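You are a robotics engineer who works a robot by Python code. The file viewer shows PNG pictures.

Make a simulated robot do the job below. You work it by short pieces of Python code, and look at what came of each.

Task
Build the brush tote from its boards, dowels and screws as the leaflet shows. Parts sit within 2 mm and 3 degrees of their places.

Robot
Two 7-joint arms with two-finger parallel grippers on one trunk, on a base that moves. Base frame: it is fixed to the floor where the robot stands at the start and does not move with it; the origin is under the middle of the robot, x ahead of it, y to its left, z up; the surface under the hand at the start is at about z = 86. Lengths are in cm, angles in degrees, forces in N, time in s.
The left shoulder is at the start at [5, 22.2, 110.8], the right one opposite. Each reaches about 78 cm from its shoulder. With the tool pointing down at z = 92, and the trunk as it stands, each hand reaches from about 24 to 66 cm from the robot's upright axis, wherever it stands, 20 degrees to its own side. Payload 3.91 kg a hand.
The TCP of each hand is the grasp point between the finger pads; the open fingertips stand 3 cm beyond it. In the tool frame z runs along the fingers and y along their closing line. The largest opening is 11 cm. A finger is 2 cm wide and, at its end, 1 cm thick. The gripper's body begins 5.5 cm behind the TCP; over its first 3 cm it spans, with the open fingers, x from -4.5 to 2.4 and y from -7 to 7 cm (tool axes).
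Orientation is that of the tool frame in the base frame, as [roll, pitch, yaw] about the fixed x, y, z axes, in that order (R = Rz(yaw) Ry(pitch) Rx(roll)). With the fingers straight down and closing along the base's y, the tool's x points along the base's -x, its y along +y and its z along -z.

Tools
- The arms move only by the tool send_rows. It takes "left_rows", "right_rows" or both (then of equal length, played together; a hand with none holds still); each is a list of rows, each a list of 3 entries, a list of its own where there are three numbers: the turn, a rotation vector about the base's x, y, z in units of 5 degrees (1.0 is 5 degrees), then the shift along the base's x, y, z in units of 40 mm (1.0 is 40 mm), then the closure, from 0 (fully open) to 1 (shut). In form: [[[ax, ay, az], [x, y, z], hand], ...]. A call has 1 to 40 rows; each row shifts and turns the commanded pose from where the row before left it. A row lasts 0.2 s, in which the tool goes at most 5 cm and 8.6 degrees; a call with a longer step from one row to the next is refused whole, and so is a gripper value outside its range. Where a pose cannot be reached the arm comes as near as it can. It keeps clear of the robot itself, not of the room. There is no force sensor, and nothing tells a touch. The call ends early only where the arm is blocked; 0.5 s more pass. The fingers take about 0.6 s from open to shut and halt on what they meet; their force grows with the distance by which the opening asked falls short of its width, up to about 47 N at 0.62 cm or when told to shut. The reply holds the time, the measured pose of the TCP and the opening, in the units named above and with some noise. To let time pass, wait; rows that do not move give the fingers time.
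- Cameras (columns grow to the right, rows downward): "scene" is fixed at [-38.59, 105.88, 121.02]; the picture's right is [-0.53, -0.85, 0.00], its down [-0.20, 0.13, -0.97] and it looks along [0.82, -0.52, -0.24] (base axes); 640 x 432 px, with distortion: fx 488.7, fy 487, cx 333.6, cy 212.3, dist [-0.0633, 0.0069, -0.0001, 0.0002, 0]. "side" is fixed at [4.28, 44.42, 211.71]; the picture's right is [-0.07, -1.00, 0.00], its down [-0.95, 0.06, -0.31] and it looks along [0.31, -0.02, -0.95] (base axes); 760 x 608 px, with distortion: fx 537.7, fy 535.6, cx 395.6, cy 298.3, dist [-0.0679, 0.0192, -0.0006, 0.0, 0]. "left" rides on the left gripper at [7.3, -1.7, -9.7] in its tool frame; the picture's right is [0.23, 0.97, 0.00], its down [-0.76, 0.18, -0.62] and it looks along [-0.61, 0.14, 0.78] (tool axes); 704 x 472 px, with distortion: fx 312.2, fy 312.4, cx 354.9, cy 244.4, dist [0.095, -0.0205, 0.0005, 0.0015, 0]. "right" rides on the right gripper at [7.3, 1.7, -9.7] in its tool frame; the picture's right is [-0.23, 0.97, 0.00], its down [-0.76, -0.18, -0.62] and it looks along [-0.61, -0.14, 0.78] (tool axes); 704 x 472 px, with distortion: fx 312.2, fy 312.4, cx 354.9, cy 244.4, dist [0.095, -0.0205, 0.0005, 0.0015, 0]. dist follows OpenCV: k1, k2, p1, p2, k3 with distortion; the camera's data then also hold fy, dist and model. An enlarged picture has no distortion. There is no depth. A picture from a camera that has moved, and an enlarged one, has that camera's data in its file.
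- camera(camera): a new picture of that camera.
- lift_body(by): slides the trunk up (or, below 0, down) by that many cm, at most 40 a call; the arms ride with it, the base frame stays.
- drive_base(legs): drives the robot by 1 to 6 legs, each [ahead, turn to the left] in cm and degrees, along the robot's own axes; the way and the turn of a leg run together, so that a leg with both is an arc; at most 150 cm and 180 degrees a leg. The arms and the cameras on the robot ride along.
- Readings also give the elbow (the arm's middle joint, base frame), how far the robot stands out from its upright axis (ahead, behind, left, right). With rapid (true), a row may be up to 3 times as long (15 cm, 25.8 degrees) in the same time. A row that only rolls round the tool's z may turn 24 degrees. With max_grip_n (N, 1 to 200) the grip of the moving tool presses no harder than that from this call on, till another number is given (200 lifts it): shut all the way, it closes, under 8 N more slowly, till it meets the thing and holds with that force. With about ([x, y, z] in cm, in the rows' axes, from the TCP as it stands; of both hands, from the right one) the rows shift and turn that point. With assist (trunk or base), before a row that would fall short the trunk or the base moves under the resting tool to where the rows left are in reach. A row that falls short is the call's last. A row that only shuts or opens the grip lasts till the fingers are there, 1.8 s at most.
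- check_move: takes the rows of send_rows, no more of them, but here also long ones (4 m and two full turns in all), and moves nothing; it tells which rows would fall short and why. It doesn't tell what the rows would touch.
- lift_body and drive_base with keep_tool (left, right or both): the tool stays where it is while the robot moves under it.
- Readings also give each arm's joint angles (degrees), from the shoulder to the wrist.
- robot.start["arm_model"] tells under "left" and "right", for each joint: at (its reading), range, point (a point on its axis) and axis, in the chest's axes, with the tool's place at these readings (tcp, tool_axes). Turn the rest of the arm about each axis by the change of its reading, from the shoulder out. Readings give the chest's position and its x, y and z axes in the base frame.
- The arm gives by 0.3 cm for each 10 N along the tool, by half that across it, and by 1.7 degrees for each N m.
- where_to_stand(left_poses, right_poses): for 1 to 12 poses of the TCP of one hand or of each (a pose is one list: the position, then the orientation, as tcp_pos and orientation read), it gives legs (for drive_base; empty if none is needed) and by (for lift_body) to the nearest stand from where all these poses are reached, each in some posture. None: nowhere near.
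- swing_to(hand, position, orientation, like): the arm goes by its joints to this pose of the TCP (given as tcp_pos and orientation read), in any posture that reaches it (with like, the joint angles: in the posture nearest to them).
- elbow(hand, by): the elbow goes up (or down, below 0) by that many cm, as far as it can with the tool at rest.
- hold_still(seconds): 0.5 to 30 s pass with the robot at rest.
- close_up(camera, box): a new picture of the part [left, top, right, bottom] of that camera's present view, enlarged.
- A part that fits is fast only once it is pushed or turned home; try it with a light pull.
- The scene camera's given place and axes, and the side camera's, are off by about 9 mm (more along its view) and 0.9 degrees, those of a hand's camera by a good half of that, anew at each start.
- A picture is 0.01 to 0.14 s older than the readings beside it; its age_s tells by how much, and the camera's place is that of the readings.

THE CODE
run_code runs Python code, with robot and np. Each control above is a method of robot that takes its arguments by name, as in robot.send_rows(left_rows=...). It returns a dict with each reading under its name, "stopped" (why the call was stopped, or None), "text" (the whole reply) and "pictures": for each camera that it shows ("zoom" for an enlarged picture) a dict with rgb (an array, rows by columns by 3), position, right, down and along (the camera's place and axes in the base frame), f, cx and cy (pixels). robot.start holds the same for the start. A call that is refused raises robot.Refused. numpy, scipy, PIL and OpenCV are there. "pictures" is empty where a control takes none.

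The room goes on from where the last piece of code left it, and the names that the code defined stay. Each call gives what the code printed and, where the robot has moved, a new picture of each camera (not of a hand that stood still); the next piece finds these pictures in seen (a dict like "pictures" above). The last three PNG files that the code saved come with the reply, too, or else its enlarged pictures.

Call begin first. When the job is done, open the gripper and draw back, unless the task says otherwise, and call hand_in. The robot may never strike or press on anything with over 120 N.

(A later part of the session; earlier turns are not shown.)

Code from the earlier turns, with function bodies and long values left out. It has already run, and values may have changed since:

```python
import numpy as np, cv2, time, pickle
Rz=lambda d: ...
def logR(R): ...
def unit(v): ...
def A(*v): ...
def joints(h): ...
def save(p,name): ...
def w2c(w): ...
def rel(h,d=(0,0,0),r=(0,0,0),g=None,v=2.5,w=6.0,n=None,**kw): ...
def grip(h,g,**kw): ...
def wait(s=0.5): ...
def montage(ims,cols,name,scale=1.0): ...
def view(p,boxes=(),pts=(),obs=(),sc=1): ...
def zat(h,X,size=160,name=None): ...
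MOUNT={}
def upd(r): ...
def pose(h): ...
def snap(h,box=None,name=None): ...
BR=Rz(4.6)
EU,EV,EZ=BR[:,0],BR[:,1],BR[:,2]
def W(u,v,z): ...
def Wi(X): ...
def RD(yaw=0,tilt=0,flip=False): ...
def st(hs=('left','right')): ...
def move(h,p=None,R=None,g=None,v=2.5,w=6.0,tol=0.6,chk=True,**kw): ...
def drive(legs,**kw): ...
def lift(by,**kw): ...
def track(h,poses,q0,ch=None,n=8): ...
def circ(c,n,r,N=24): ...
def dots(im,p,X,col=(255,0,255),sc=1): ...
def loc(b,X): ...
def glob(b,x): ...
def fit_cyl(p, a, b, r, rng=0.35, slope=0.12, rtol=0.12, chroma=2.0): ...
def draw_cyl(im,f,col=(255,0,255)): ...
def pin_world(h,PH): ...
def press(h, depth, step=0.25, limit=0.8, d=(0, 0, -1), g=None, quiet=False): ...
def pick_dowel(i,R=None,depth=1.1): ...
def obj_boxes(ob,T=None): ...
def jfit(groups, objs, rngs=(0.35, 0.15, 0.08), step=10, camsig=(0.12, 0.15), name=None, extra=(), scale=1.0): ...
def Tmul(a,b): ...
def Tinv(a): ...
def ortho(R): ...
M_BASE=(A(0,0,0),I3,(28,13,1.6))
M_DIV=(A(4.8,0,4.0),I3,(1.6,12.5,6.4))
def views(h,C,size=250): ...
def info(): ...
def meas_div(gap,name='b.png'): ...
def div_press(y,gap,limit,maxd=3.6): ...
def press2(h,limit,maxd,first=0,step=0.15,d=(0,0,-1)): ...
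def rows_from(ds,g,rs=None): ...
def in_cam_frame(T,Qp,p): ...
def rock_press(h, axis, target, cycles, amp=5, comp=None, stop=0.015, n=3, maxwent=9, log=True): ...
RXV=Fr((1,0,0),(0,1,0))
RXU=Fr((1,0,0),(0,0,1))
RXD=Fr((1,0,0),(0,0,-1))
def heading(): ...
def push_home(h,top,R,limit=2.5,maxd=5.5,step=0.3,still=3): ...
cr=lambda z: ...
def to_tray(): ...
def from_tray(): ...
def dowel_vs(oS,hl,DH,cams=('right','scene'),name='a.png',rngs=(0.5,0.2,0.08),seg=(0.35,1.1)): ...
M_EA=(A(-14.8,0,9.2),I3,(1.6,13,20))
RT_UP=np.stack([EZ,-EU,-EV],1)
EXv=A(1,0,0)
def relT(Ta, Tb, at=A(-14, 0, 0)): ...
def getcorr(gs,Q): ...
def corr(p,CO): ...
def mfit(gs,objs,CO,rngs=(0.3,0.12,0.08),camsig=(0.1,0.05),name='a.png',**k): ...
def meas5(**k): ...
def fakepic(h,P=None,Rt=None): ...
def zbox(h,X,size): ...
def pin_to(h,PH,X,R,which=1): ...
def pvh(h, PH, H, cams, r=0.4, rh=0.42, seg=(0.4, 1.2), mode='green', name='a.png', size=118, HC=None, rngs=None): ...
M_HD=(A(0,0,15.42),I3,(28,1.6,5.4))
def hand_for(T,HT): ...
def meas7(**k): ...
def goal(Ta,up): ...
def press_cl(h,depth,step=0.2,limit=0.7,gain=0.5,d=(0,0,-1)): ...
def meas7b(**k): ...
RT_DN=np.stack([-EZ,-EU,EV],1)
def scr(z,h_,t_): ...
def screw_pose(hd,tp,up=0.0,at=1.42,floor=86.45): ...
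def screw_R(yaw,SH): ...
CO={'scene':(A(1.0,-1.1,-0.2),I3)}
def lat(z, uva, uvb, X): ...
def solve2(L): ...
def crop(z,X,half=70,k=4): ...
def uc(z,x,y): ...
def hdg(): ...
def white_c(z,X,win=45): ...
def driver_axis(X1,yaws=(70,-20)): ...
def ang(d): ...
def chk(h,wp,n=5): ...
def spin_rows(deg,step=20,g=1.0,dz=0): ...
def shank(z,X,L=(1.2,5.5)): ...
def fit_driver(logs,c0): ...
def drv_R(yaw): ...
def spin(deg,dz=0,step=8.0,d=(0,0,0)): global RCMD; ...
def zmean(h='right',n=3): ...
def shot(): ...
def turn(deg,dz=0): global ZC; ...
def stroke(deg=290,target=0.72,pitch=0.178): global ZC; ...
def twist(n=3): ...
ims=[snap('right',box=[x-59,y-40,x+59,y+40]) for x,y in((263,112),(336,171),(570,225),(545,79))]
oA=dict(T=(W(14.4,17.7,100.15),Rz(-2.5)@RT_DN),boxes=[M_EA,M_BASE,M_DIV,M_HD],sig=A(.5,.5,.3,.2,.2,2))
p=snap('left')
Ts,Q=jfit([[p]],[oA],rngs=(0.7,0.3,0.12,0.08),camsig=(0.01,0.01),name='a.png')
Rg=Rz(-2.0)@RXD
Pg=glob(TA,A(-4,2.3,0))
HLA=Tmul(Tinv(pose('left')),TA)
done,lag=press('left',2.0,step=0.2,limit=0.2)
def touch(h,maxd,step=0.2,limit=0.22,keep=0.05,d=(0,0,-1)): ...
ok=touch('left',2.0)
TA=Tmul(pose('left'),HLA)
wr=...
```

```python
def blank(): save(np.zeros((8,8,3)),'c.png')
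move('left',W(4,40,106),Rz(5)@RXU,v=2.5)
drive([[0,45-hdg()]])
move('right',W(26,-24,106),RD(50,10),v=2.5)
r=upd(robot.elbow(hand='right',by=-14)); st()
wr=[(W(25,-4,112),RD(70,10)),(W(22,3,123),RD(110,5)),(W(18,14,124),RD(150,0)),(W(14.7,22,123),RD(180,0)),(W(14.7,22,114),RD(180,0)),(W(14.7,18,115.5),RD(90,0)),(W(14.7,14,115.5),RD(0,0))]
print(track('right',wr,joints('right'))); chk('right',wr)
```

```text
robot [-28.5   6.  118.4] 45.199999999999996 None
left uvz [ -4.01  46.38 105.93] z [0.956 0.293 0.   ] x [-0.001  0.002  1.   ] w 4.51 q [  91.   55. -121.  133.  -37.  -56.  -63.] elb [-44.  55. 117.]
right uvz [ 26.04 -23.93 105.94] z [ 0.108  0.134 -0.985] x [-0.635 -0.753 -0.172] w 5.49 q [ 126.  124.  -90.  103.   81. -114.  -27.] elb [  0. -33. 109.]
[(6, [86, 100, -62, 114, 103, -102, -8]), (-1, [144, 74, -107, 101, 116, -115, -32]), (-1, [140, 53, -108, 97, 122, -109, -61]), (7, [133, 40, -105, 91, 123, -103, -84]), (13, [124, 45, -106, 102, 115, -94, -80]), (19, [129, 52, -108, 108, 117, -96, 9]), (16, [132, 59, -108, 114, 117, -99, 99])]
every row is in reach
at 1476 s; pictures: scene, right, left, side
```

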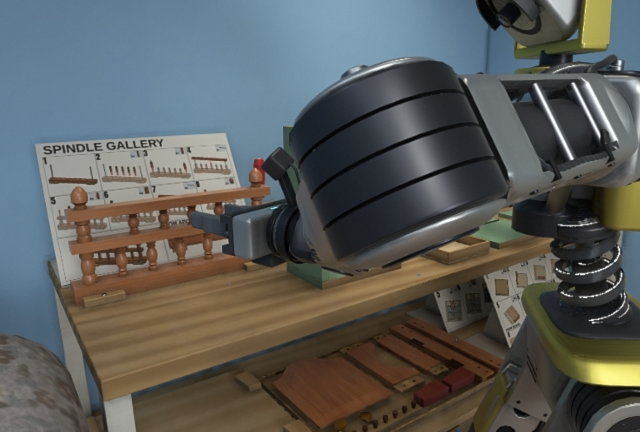

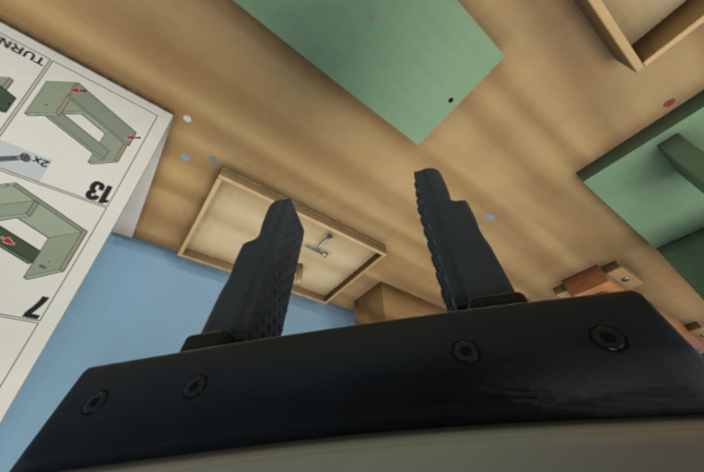

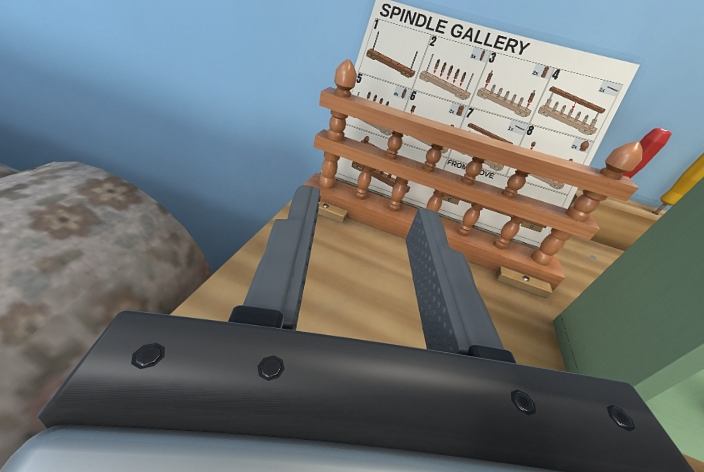

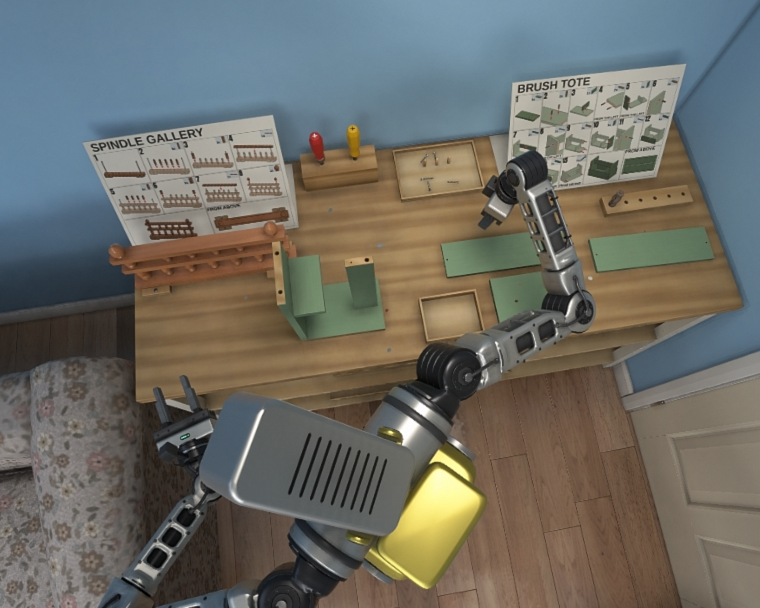

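```python
lift(4.5,keep_tool='right')
for p_,R_ in wr[:4]: move('right',p_,R_,v=2.5,w=7,g=w2c(4.5))
wait()
HOLES_R=[(A(14,4,0),EXv,0.435,'lum'),(A(14,-4,0),EXv,0.435,'lum'),(A(14,0,17),EXv,0.42,'lum')]
oA=dict(T=(TA[0]-A(0,0,0.3),Rz(-0.15)@RT_UP),boxes=[M_EA,M_BASE,M_DIV,M_HD],holes=HOLES_R,sig=A(.5,.5,.4,.2,.2,1))
p=snap('right'); Ts,Q=jfit([[p]],[oA],rngs=(0.6,0.3,0.12,0.08),camsig=(0.01,0.01),name='a.png'); TAr=Ts[0]; print(Wi(TAr[0]),BR.T@logR(TAr[1]@RT_UP.T)); st('right')
```

```text
chest [-28.6   5.9 122.8] None
  jfit edges 177 pins 0 holes 2 med 0.023 inl 0.73
[ 14.658  21.894 101.506] [-0.11   0.111 -0.321]
right uvz [ 14.69  22.07 123.05] z [-0.003 -0.003 -1.   ] x [ 1.    -0.003 -0.003] w 4.47 q [ 116.   44.  -89.   97.  112. -106.  -78.] elb [ 19.  -5. 133.]
at 1485 s; pictures: scene, right, left, side, a.png
```

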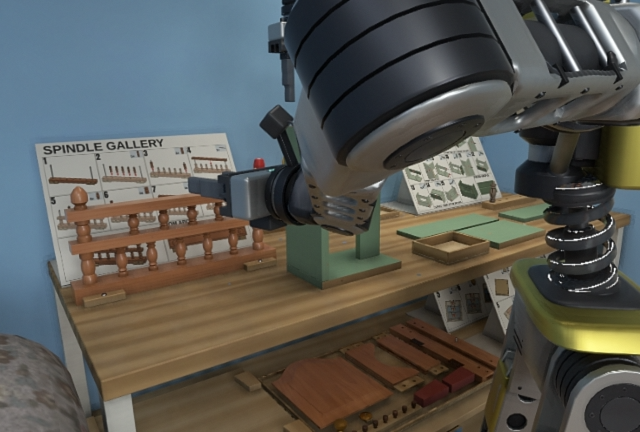

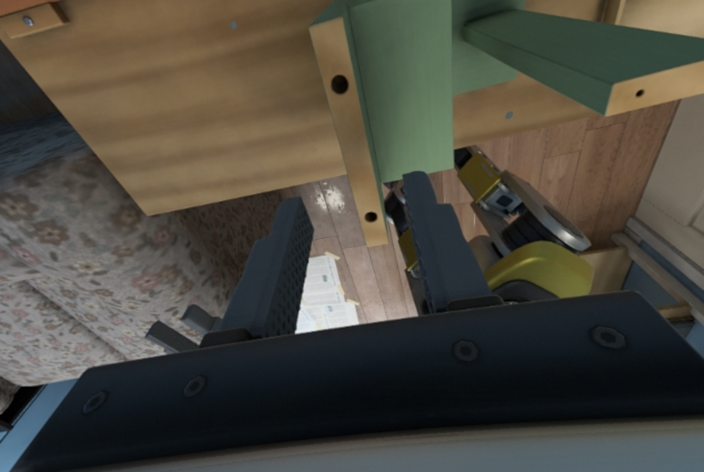

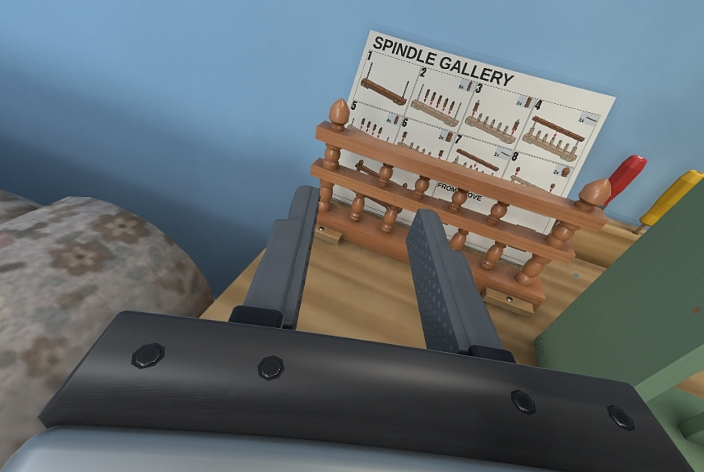

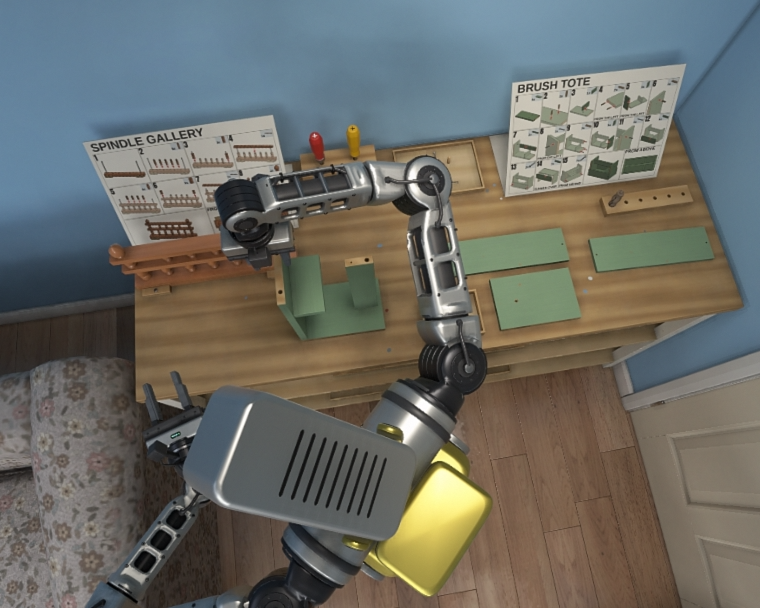

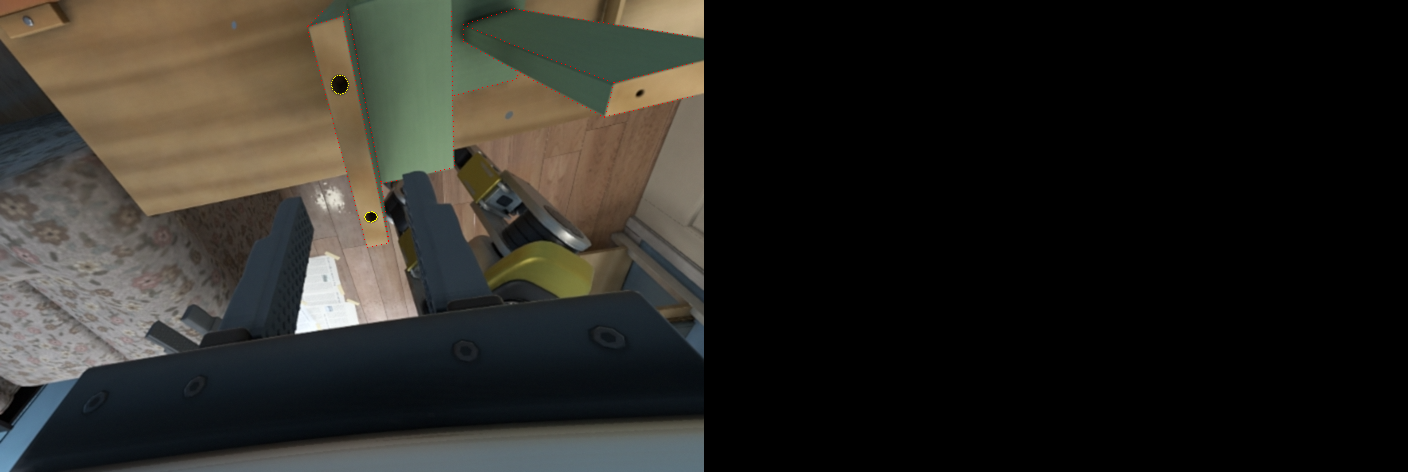

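```python
Rg=RD(179.7,0); Pg=glob(TAr,A(12.2,0,0))
move('right',Pg+A(0,0,5.5),Rg,v=1.5); move('right',Pg,Rg,v=1)
grip('right',w2c(2.2)); print(grip('right',1.0,max_grip_n=200)); wait(); snap('right')
HRA=Tmul(Tinv(pose('right')),(TAr[0],Rz(-0.3)@RT_UP)); z0_=Pg[2]
rel('right',(0,0,1.8),v=0.6); wait(); pa=snap('side')
move('right',W(15,17,z0_+1.8),RD(90,0),v=1.2,w=5)
move('right',W(15,15,z0_+1.8),RD(0,0),v=1.2,w=5); wait()
rel('right',(0,0,-1.0),v=0.5)
ok=touch('right',2.0,limit=0.3); snap('right'); TAr=Tmul(pose('right'),HRA); RT_UP2=Rz(180)@RT_UP; print(Wi(TAr[0]),BR.T@logR(TAr[1]@RT_UP2.T))
assert ok and abs(pose('right')[0][2]-z0_)<0.4
grip('right',w2c(4.5)); rel('right',(0,0,8),v=1.5); blank()
```

```text
1.58
touch: sent 1.40 lag 0.40
[ 14.733  15.127 101.527] [ 0.322  0.133 -0.084]
at 1510 s; pictures: scene, right, side, c.png
```

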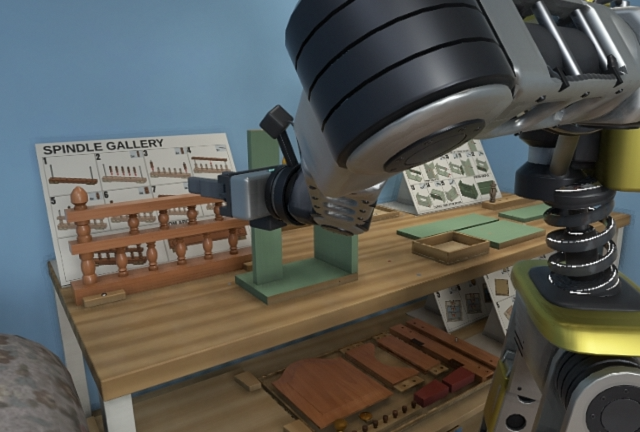

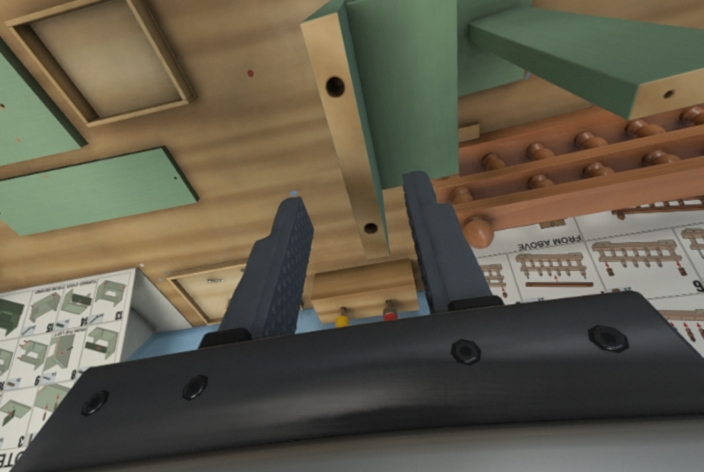

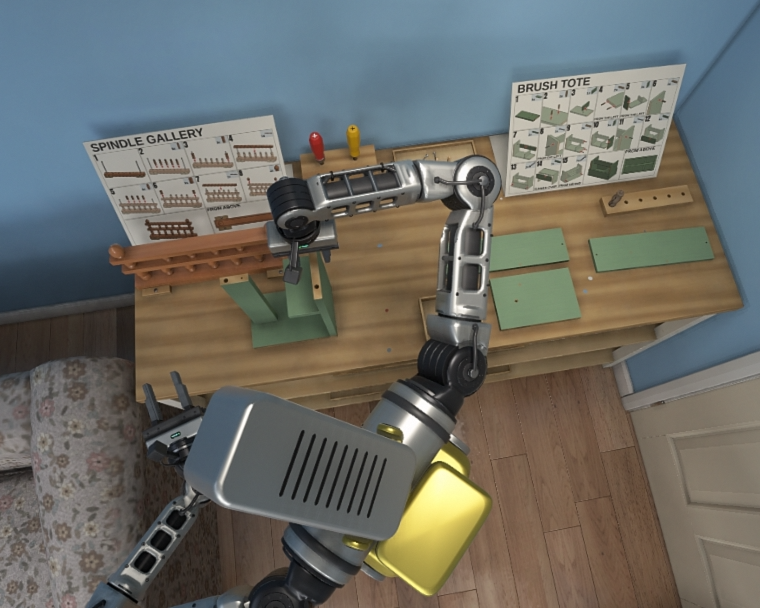

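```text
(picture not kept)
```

```python
move('right',W(22,6,124),RD(50,12),v=2.5)
move('left',W(0,44,106),Rz(5)@RXV,v=2.5,g=w2c(7.6)); 
r=upd(robot.elbow(hand='left',by=-18))
move('left',W(3,30.5,104),RXD,v=2.5); wait()
lift(-5.3,keep_tool='both'); st()
oA=dict(T=(TAr[0]+A(0,0,0.2),RT_UP2),boxes=[M_EA,M_BASE,M_DIV,M_HD],holes=HOLES_R,sig=A(.5,.5,.4,.2,.2,1))
p=snap('left'); Ts,Q=jfit([[p]],[oA],rngs=(0.6,0.3,0.12,0.08),camsig=(0.01,0.01),name='a.png'); TA=Ts[0]; print(Wi(TA[0]),BR.T@logR(TA[1]@RT_UP2.T))
def hold_handle(TA,X=2.5,Rg=None,side=-1):
    Rg=RXD if Rg is None else Rg; Pg=glob(TA,A(X,0.6*side,15.42))
    move('left',Pg-Rg[:,2]*4,Rg,v=1.5); move('left',Pg,Rg,v=1); wait(); snap('left')
    p=snap('left'); Ts,Q=jfit([[p]],[dict(oA,T=TA,sig=A(.3,.3,.1,.1,.1,.2))],rngs=(0.3,0.12,0.08),camsig=(0.01,0.01)); e=glob(Ts[0],A(X,0.6*side,15.42))-pose('left')[0]; print(BR.T@e)
    rel('left',Rg[:,1]*np.clip(e@Rg[:,1],-0.3,0.3),n=1)
    grip('left',w2c(6.0)); print(grip('left',1.0,max_grip_n=200)); wait()
hold_handle(TA)
move('right',W(32,-6,112),RD(30,15),v=3,w=8)
DH=pick_dowel(7)
```

```text
chest [-28.6   6.  118.6] None
left uvz [  3.2   30.56 103.94] z [ 1.    -0.003  0.011] x [ 0.011 -0.    -1.   ] w 7.58 q [ -0.   3. -34. 128.  19. -36. -13.] elb [-40.  27.  89.]
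right uvz [ 22.13   5.99 124.1 ] z [ 0.136  0.16  -0.978] x [-0.627 -0.75  -0.21 ] w 4.46 q [ 136.   73.  -95.  105.  109. -113.   31.] elb [ 15. -21. 126.]
  jfit edges 189 pins 0 holes 0 med 0.026 inl 0.80
[ 14.884  15.168 101.69 ] [0.351 0.341 0.12 ]
  jfit edges 124 pins 0 holes 0 med 0.008 inl 0.93
[-0.176  0.024  0.063]
5.47
  dowel off -0.12 tilt -0.1 r 0.407 score 3.4
  width 0.62 [array([-0.295,  0.02 ,  1.986]), array([0.472, 0.02 , 4.886])]
at 1542 s; pictures: scene, right, left, side, a.png, c.png
```

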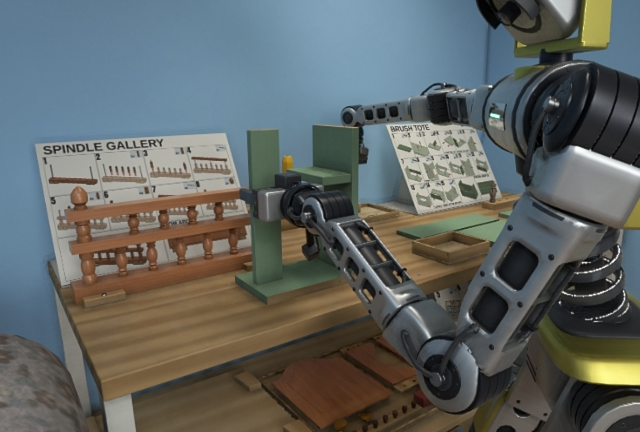

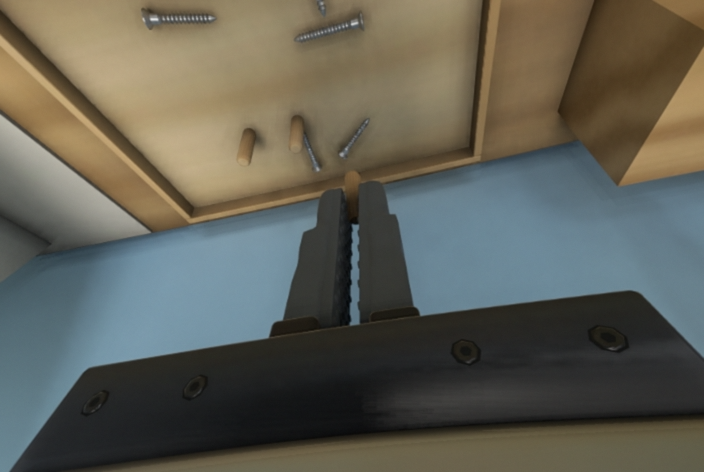

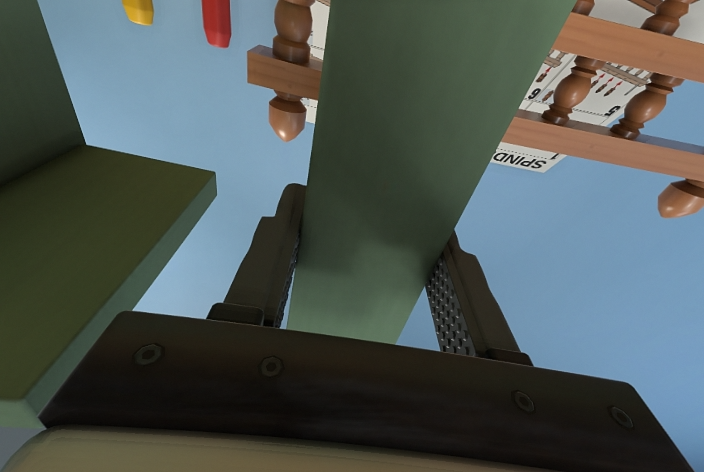

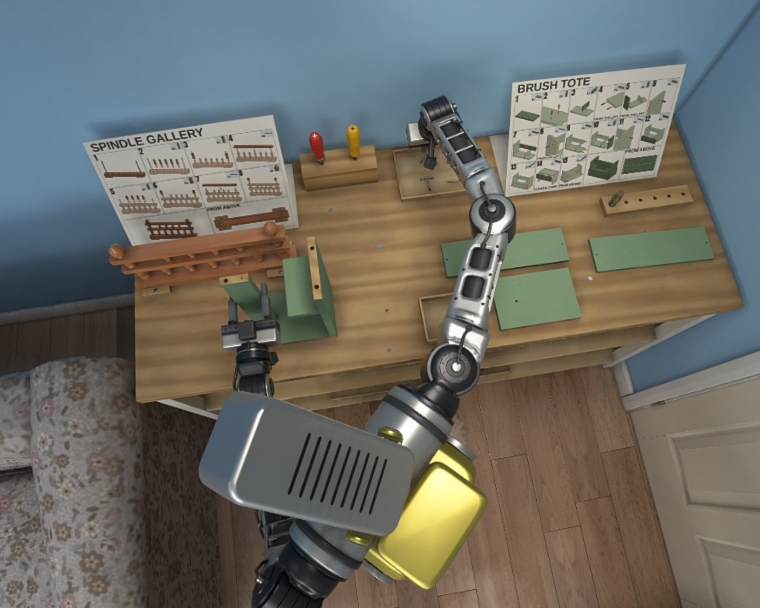

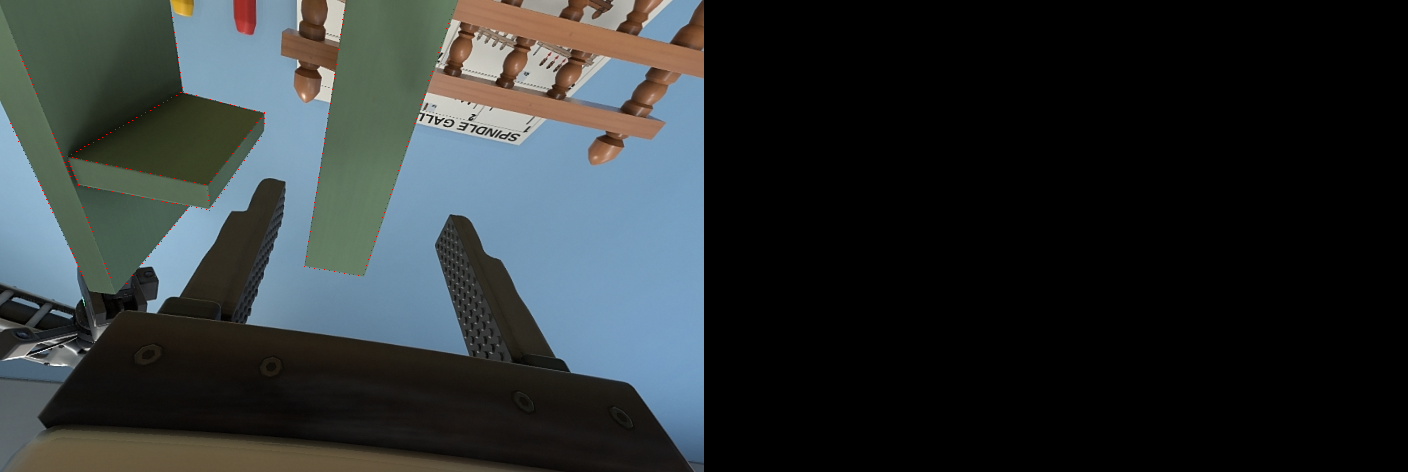

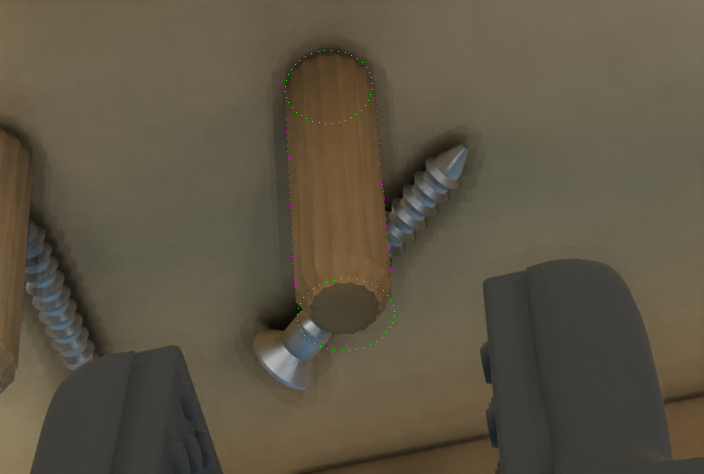

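```python
import inspect
import types
fn=[k for k,v in globals().items() if isinstance(v,types.FunctionType)]
out=[]
for k in fn:
    try: out.append(k+str(inspect.signature(globals()[k])))
    except Exception as e: out.append(k)
print('; '.join(out)[:5500])
```

```text
save(p, name); zoom(cam, box, name=None); least_squares(fun, x0, jac='2-point', bounds=(-inf, inf), method='trf', ftol=1e-08, xtol=1e-08, gtol=1e-08, x_scale=None, loss='linear', f_scale=1.0, diff_step=None, tr_solver=None, tr_options=None, jac_sparsity=None, max_nfev=None, verbose=0, args=(), kwargs=None, callback=None, workers=None); Kof(p); ray(p, uv, d=None); onz(p, uv, z); proj(p, X, d=None); rv(ax, deg); Rx(d); Ry(d); Rz(d); eul2R(e); R2eul(R); logR(R); expR(v); unit(v); A(*v); frame(z, x); _rod(a, t); fk(h, q, full=False); ik1(h, p, R, q0, it=60, center=0.0); upd(r); pose(h); joints(h); chest(); margin(h, q); iks(h, p, R, ch=None, n=24, seed=0, center=15); show_iks(h, p, R, ch=None, **k); st(hs=('left', 'right')); Rdown(yaw=0, tilt=0, flip=False); w2c(w); mkrows(p0, R0, p1, R1, g, v=2.5, w=6.0, n=None, ease=True); zrow(g); send(rows_by_hand, **kw); check(h, rows); move(h, p=None, R=None, g=None, v=2.5, w=6.0, tol=0.6, chk=True, **kw); rel(h, d=(0, 0, 0), r=(0, 0, 0), g=None, v=2.5, w=6.0, n=None, **kw); grip(h, g, **kw); swing(h, p, R, like=None); wait(s=0.5); snap(h, box=None, name=None); camT(p); montage(ims, cols, name, scale=1.0); blob(p, uv, kind, win=14); camC(p, d=None); onplane(p, uv, P, n); tri(obs); detect(pics, FE, win=14); bundle(O, FE, cams, fixed=()); line3(p1, a, p2, b); trymove(h, P, R, **k); handmask(p); map_coordinates(input, coordinates, output=None, order=3, mode='constant', cval=0.0, prefilter=True); box_samples(p, c, R, dim, step_px=8, mode='all', end=0.06); box_hit(o, X, c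, R, dim, eps=0.05); grip_boxes(h, P, R, w); occl(p); edge_obs(p, c, R, dim, rng=5, step_px=8, mode='all', others=(), edges=None, thr=6, green=False); edge_res(ob, c, R, dim, d=None, p=None); draw_box(im, p, c, R, dim, col=(255, 0, 0), sc=1); view(p, boxes=(), pts=(), obs=(), sc=1); box_from(p, uvs, z, T); kinp(p, k); gfit(pics, OB, OF, sig, verbose=True); gather(pics, rng); rawpose(h); kcorr(h, q, Rt); finish(p); zbox(h, X, size); zat(h, X, size=160, name=None); toolpic(p); fit_shift(p, boxes, rng=3); rpose(h); fakepic(h, P=None, Rt=None); W(u, v, z); Wi(X); Wd(u, v, z); Fr(z, x); RD(yaw=0, tilt=0, flip=False); pbox(b, n=''); fit_box(pics, b, dof='xyw', rngs=(10, 5, 3), others=(), step=8, green=True, dims=False, axes=None, edges=None, prior=0.02, quiet=False); pull_to_edge(h, key, u_end=2.1, gw=0.05); arm_spheres(h, q, ch=None, w=11); clear(h, q, ch=None, w=11, skip=()); jpath(h, q0, q1, n=16); drive(legs, **kw); lift(by, **kw); track(h, poses, q0, ch=None, n=8); inhand(h, b); inworld(h, b, T=None); gaussian_filter1d(input, sigma, axis=-1, order=0, output=None, mode='reflect', cval=0.0, truncate=4.0, *, radius=None); fit_hole(p, c, n, r0, span=0.6, iters=3, N=48, mode='green', quiet=True); circ(c, n, r, N=24); dots(im, p, X, col=(255, 0, 255), sc=1); loc(b, X); glob(b, x); look_pose(h, X, R, dist, px=(355, 120)); look(h, X, R, dist, px=(355, 120), **k); cyl_pts(c0, c1, r); strip(p, a, b, half, ns=60, dt=0.008); fit_cyl(p, a, b, r, rng=0.35, slope=0.12, rtol=0.12, chroma=2.0); draw_cyl(im, f, col=(255, 0, 255)); cplane(f); tipto(X, R); find_hole(z, c, n, r=0.4, srch=1.0); pin_world(h, PH); pin_vs_hole(h, PH, H, cams, r=0.4, rh=0.42, seg=(0.25, 1.3), rng=0.35, mode='green', name='a.png', span=0.6, size=118); press(h, depth, step=0.25, limit=0.8, d=(0, 0, -1), g=None, quiet=False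); ov(c, PH, h='right', r=0.28); height(z, uv_hole, uv_top, zh); pick_dowel(i, R=None, depth=1.1); push_home(h, top, R, limit=2.5, maxd=5.5, step=0.3, still=3); obj_boxes(ob, T=None); obj_pins(ob, T=None); obj_holes(ob, T=None); hidden(p, X, boxes); jfit(groups, objs, rngs=(0.35, 0.15, 0.08), step=10, camsig=(0.12, 0.15), name=None, extra=(), scale=1.0); Tmul(a, b); Tinv(a); ortho(R); apply_fix(h, Tnow, Tgoal, **k); goal(Ta, up); views(h, C, size=250); info(); meas_div(gap, name='b.png'); div_press(y, gap, limit, maxd=3.6); press2(h, limit, maxd, first=0, step=0.15, d=(0, 0, -1)); rows_from(ds, g, rs=None); in_cam_frame(T, Qp, p); rock_press(h, axis, target, cycles, amp=5, comp=None, stop=0.015, n=3, maxwent=9, log=True); dowel_vs(oS, hl, DH, cams=('right', 'scene'), name='a.png', rngs=(0.5, 0.2, 0.08), seg=(0.35, 1.1)); heading(); cr(z); to_tray(); from_tray(); relT(Ta, Tb, at=array([-14.,   0.,   0.])); meas5(**k); getcorr(gs, Q); corr(p, CO); mfit(gs, objs, CO, rngs=(0.3, 0.12, 0.08), camsig=(0.1, 0.05), name='a.png', **k); pin_to(h, PH, X, R, which=1); pvh(h, PH, H, cams, r=0.4, rh=0.42, seg=(0.4, 1.2), mode='green', name='a.png', size=118, HC=None, rngs=None); hand_for(T, HT); meas7(**k); press_cl(h, depth, step=0.2, limit=0.7, gain=0.5, d=(0, 0, -1)); meas7b(**k); scr(z, h_, t_); screw_pose(hd, tp, up=0.0, at=1.42, floor=86.45); screw_R(yaw, SH); lat(z, uva, uvb, X); solve2(L); crop(z, X, half=70, k=4); uc(z, x, y); hdg(); white_c(z, X, win=45); driver_axis(X1, yaws=(70, -20)); ang(d); chk(h, wp, n=5); spin_rows(deg, step=20, g=1.0, dz=0); shank(z, X, L=(1.2, 5.5)); fit_driver(logs, c0); drv_R(yaw); spin(deg, dz=0, step=8.0, d=(0, 0, 0)); zmean(h='right', n=3); shot(); turn(deg, dz=0); stroke(deg=290, target=0.72, pitch=0.178); twist(n=3); touch(h, maxd, step=0.2,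 limit=0.22, keep=0.05, d=(0, 0, -1)); blank(); hold_handle(TA, X=2.5, Rg=None, side=-1)
at 1542 s; pictures: none, as the robot has not moved
```

```python
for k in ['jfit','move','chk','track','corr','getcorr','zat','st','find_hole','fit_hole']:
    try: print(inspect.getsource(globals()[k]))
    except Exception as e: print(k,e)
st()
```

```text
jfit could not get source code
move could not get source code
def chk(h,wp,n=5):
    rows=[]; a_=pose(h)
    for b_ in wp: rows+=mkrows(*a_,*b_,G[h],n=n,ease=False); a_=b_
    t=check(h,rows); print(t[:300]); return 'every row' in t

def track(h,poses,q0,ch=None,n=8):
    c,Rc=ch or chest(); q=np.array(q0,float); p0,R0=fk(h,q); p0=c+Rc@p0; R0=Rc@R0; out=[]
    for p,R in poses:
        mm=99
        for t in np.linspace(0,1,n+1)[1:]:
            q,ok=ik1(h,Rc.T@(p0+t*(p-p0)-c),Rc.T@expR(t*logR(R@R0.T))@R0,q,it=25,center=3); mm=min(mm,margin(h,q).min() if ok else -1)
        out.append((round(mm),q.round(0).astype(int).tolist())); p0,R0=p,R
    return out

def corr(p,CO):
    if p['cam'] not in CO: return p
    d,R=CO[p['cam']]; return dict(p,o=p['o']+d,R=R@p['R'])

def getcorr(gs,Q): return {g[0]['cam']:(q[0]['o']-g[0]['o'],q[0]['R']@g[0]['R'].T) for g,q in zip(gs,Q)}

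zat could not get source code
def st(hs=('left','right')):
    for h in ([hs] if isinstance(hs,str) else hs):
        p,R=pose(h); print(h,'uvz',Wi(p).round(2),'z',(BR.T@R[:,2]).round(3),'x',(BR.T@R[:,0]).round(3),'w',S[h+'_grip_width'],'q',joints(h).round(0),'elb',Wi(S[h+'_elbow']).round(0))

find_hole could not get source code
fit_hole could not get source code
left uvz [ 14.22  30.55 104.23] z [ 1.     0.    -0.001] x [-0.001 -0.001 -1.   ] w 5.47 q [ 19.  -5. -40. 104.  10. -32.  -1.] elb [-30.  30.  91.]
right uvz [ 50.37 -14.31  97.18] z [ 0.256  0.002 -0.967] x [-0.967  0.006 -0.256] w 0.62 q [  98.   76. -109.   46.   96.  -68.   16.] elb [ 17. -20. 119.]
at 1542 s; pictures: none, as the robot has not moved
```

```python
RI=RD(60,15)
HW=[oA['T'][0]+oA['T'][1]@np.array(h_) for h_ in HOLES_R]
print([Wi(h_).round(2) for h_ in HW], DH)
for H_ in HW:
    wp=[(W(34,-8,112),RD(30,15)),(W(22,6,124),RD(45,15)),(pin_to('right',DH,H_+A(0,0,5),RI),RI),(pin_to('right',DH,H_-A(0,0,1),RI),RI)]
    print(track('right',wp,joints('right')))
```

```text
Traceback (most recent call last):
  File "code199", line 2, in <module>
    HW=[oA['T'][0]+oA['T'][1]@np.array(h_) for h_ in HOLES_R]
                              ~~~~~~~~^^^^
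ValueError: setting an array element with a sequence. The requested array has an inhomogeneous shape after 1 dimensions. The detected shape was (4,) + inhomogeneous part.
at 1542 s; pictures: none, as the robot has not moved
```

```python
print({k:(BR.T@v[0]).round(2) for k,v in CO.items()}); print(TAr,TA)
oR=dict(oA,T=TAr)
HW=[TAr[0]+TAr[1]@h_[0] for h_ in HOLES_R]
print([Wi(h_).round(2) for h_ in HW])
for H_ in HW:
    wp=[(W(34,-8,112),RD(30,15)),(W(22,6,124),RD(45,15)),(pin_to('right',DH,H_+A(0,0,5),RI),RI),(pin_to('right',DH,H_-A(0,0,1),RI),RI)]
    print(track('right',wp,joints('right')))
```

```text
{'scene': array([ 1.24, -1.26, -0.06]), 'left': array([-0.33,  0.01, -0.06]), 'right': array([ 0.03,  0.11, -0.01])}
(array([ 42.423,  56.26 , 101.527]), array([[ 0.003,  0.997, -0.079],
       [-0.005,  0.079,  0.997],
       [ 1.   , -0.002,  0.006]])) (array([ 42.57 ,  56.313, 101.69 ]), array([[ 0.006,  0.997, -0.082],
       [-0.006,  0.082,  0.997],
       [ 1.   , -0.006,  0.006]]))
[array([ 18.77,  15.04, 115.52]), array([ 10.77,  15.05, 115.54]), array([ 14.79,  32.05, 115.62])]
[(14, [108, 97, -83, 99, 87, -101, 16]), (0, [126, 74, -82, 108, 105, -115, 38]), (2, [136, 60, -97, 104, 113, -103, 32]), (13, [131, 66, -99, 113, 108, -97, 34])]
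[(14, [108, 97, -83, 99, 87, -101, 16]), (0, [126, 74, -82, 108, 105, -115, 38]), (2, [139, 58, -92, 116, 121, -102, 48]), (14, [133, 62, -94, 125, 115, -96, 50])]
[(14, [108, 97, -83, 99, 87, -101, 16]), (0, [126, 74, -82, 108, 105, -115, 38]), (4, [128, 30, -97, 82, 111, -95, 38]), (21, [123, 33, -98, 91, 107, -88, 42])]
at 1542 s; pictures: none, as the robot has not moved
```

```python
H_=HW[2]
wp=[(W(36,-6,112),RD(30,15)),(W(29,10,122.5),RD(55,15)),(pin_to('right',DH,H_+A(0,0,2.2),RI),RI)]
print(track('right',wp,joints('right')))
if chk('right',wp):
    for p_,R_ in wp: move('right',p_,R_,v=3.5,w=8)
    wait(); st('right')
    move('right',pin_to('right',DH,H_+A(0,0,1.0),RI),RI,v=1); wait()
    z1=zat('right',H_+A(0,0,0.6),170); z2=zat('scene',H_+A(0,0,0.6),107)
    montage([view(z1,obj_boxes(oR)),view(corr(z2,CO),obj_boxes(oR))],2,'a.png')
```

```text
[(16, [109, 92, -86, 94, 87, -99, 16]), (8, [123, 67, -89, 92, 100, -106, 17]), (11, [125, 32, -97, 86, 109, -92, 40])]
every row is in reach
right uvz [ 14.28  31.26 122.5 ] z [ 0.13   0.222 -0.966] x [-0.484 -0.836 -0.257] w 0.62 q [117.  32. -85.  86. 102. -99.  42.] elb [ 17.   1. 131.]
at 1550 s; pictures: scene, right, side, a.png
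```

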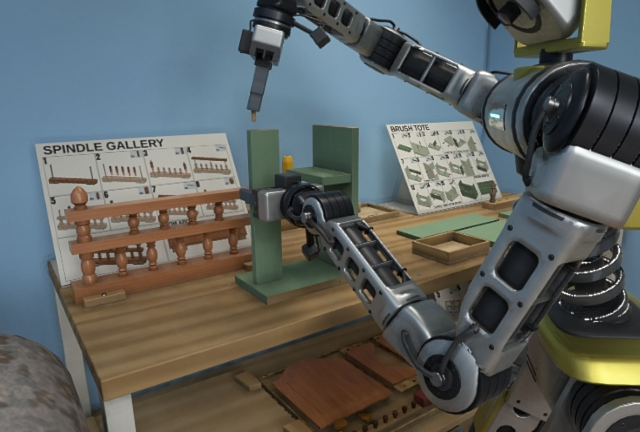

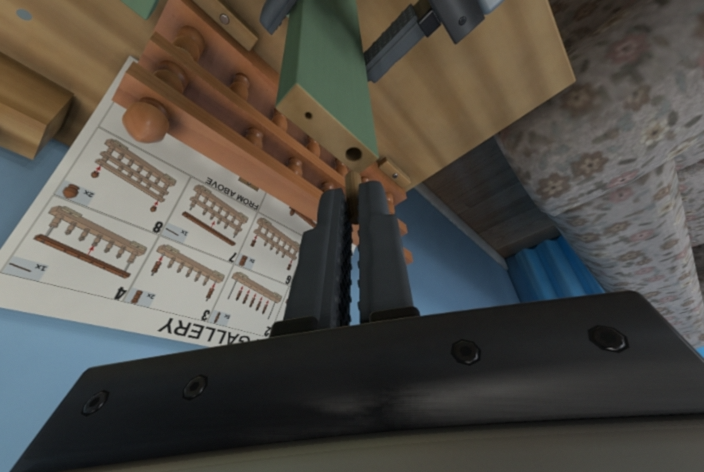

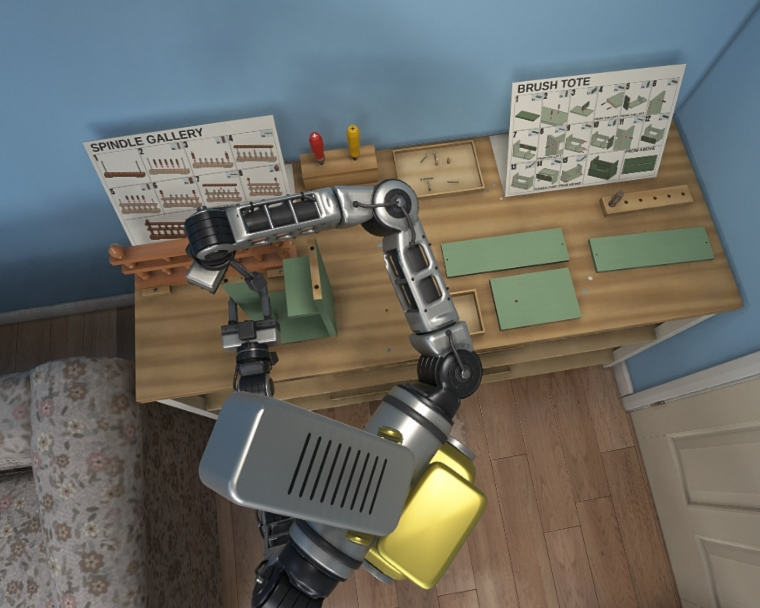

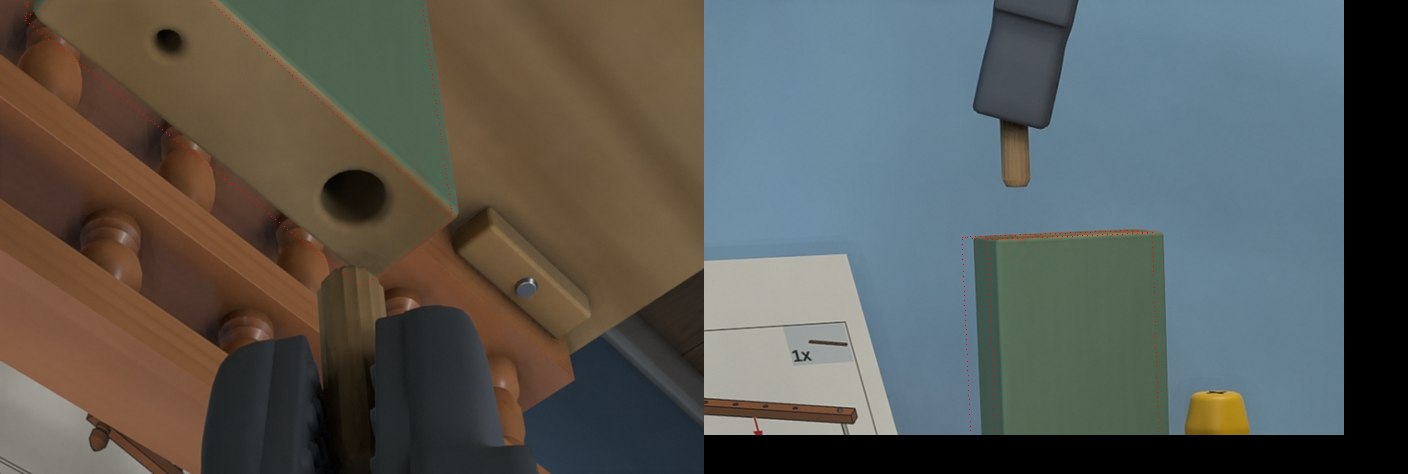

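```python
def dvs(oS,hl,DH,name='a.png',rngs=(0.5,0.2,0.08),seg=(0.35,1.1)):
    H=oS['T'][0]+oS['T'][1]@hl; gs=[]
    for c in ('right','scene'):
        z=zat(c,H+A(0,0,0.6),170 if c in MOUNT else 107); gs.append([corr(z,CO) if c=='scene' else z])
    top,bot=pin_world('right',DH); d=unit(top-bot)
    Ts,Q=jfit(gs,[dict(oS,sig=A(.2,.2,.2,.3,.3,.3))],rngs=rngs,camsig=(0.15,0.05))
    H=Ts[0][0]+Ts[0][1]@hl; N=[];E=[];ims=[]
    for g,q in zip(gs,Q):
        z=g[0]; q=q[0]; dR=z['R']@q['R'].T; Hc=z['o']+dR@(H-q['o'])
        if z['cam']=='right': Hr=Hc; b0=bot
        else: b0=bot+Hc-Hr
        f=fit_cyl(z,b0+d*seg[0],b0+d*seg[1],0.4,rng=0.08 if z['cam']=='right' else 0.35,slope=0.05,rtol=0.06); b=f['a']-unit(f['b']-f['a'])*seg[0]; n=unit(np.cross(EZ,b-z['o'])); N.append(n[:2]); E.append((Hc-b)@n)
        print('  %s off %.3f tilt %.1f r %.3f score %.1f shift %.2f'%(z['cam'],E[-1],f['tilt'],f['r'],f['score'],f['off']))
        im=draw_cyl(view(q,obj_boxes(oS,Ts[0])),f); dots(im,z,circ(Hc,EZ,0.42,40),(255,255,0)); ims.append(im)
    montage(ims,2,name); s=np.linalg.lstsq(np.array(N),np.array(E),rcond=None)[0]; s=A(s[0],s[1],Hr[2]-bot[2]); print('  hole - dowel',(BR.T@s).round(3),' n',np.round(N,2).tolist()); return s,Hr
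rel('right',(0,0,-0.5),v=0.6); wait()
s,Hr=dvs(oR,HOLES_R[2][0],DH)
```

```text
jfit edges 167 pins 0 holes 1 med 0.017 inl 0.84
  right off 0.132 tilt -0.1 r 0.401 score 2.4 shift -0.04
  scene off -0.046 tilt -0.1 r 0.387 score 6.5 shift -0.09
  hole - dowel [-0.151  0.027 -0.879]  n [[-0.81, 0.58], [0.39, 0.92]]
at 1551 s; pictures: scene, right, side, a.png
```

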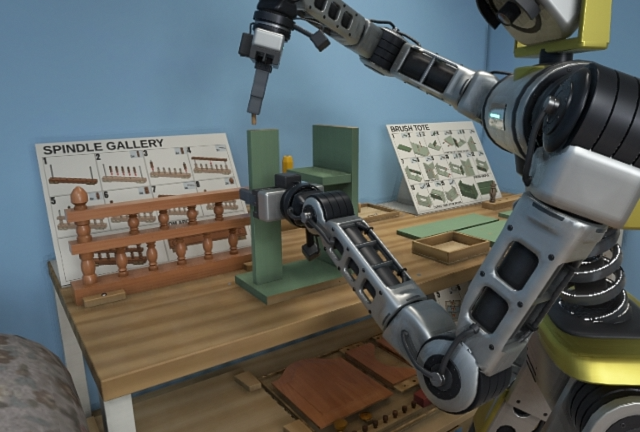

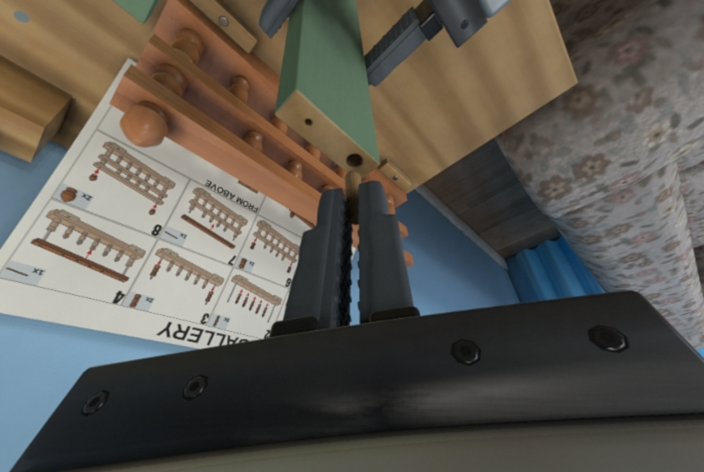

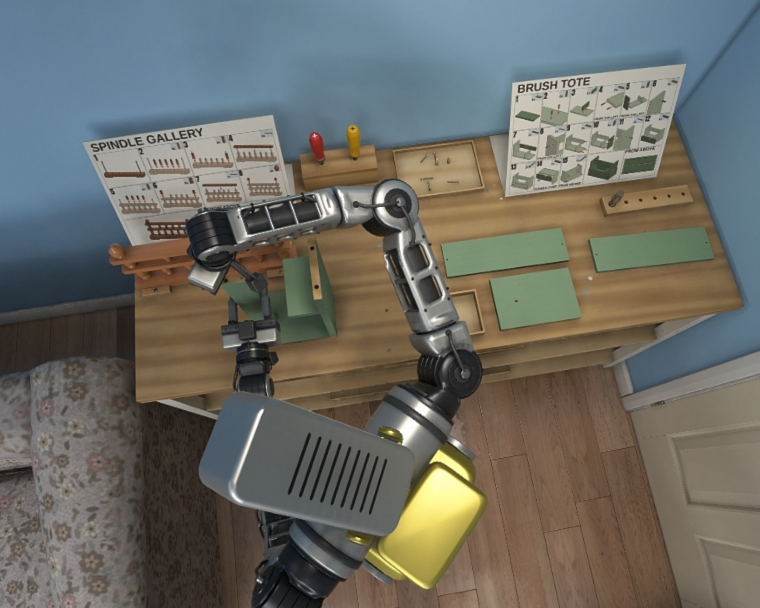

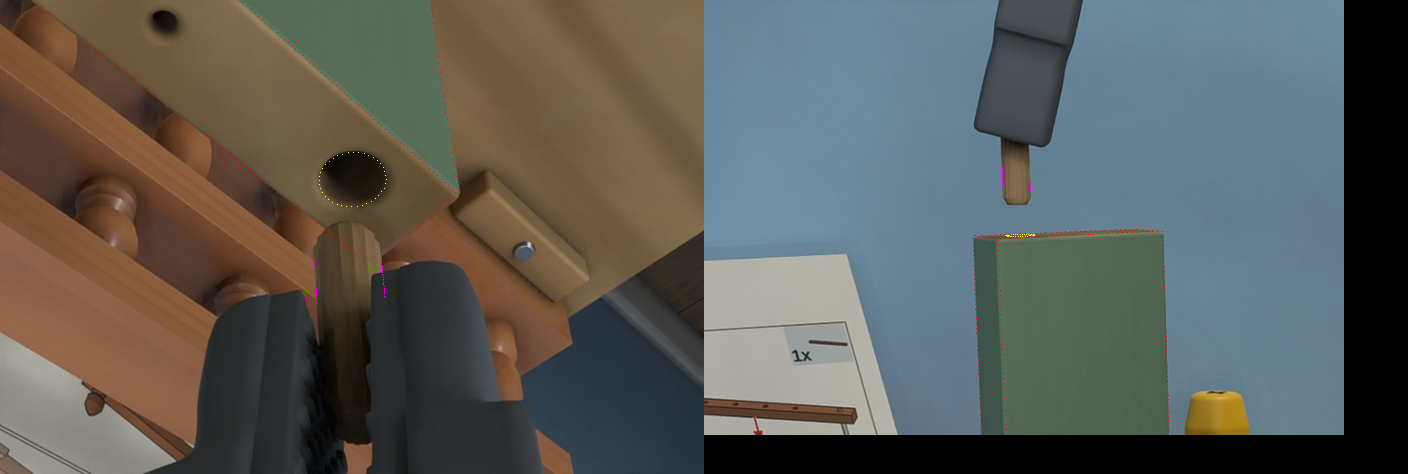

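```python
rel('right',A(s[0],s[1],s[2]+0.3),v=0.5); wait()
s,Hr=dvs(oR,HOLES_R[2][0],DH)
```

```text
jfit edges 158 pins 0 holes 0 med 0.007 inl 0.85
  right off -0.056 tilt 1.2 r 0.405 score 2.3 shift -0.04
  scene off -0.607 tilt 7.6 r 0.371 score 3.0 shift 0.23
  hole - dowel [-0.352 -0.501  0.307]  n [[-0.81, 0.58], [0.38, 0.92]]
at 1552 s; pictures: scene, right, side, a.png
```

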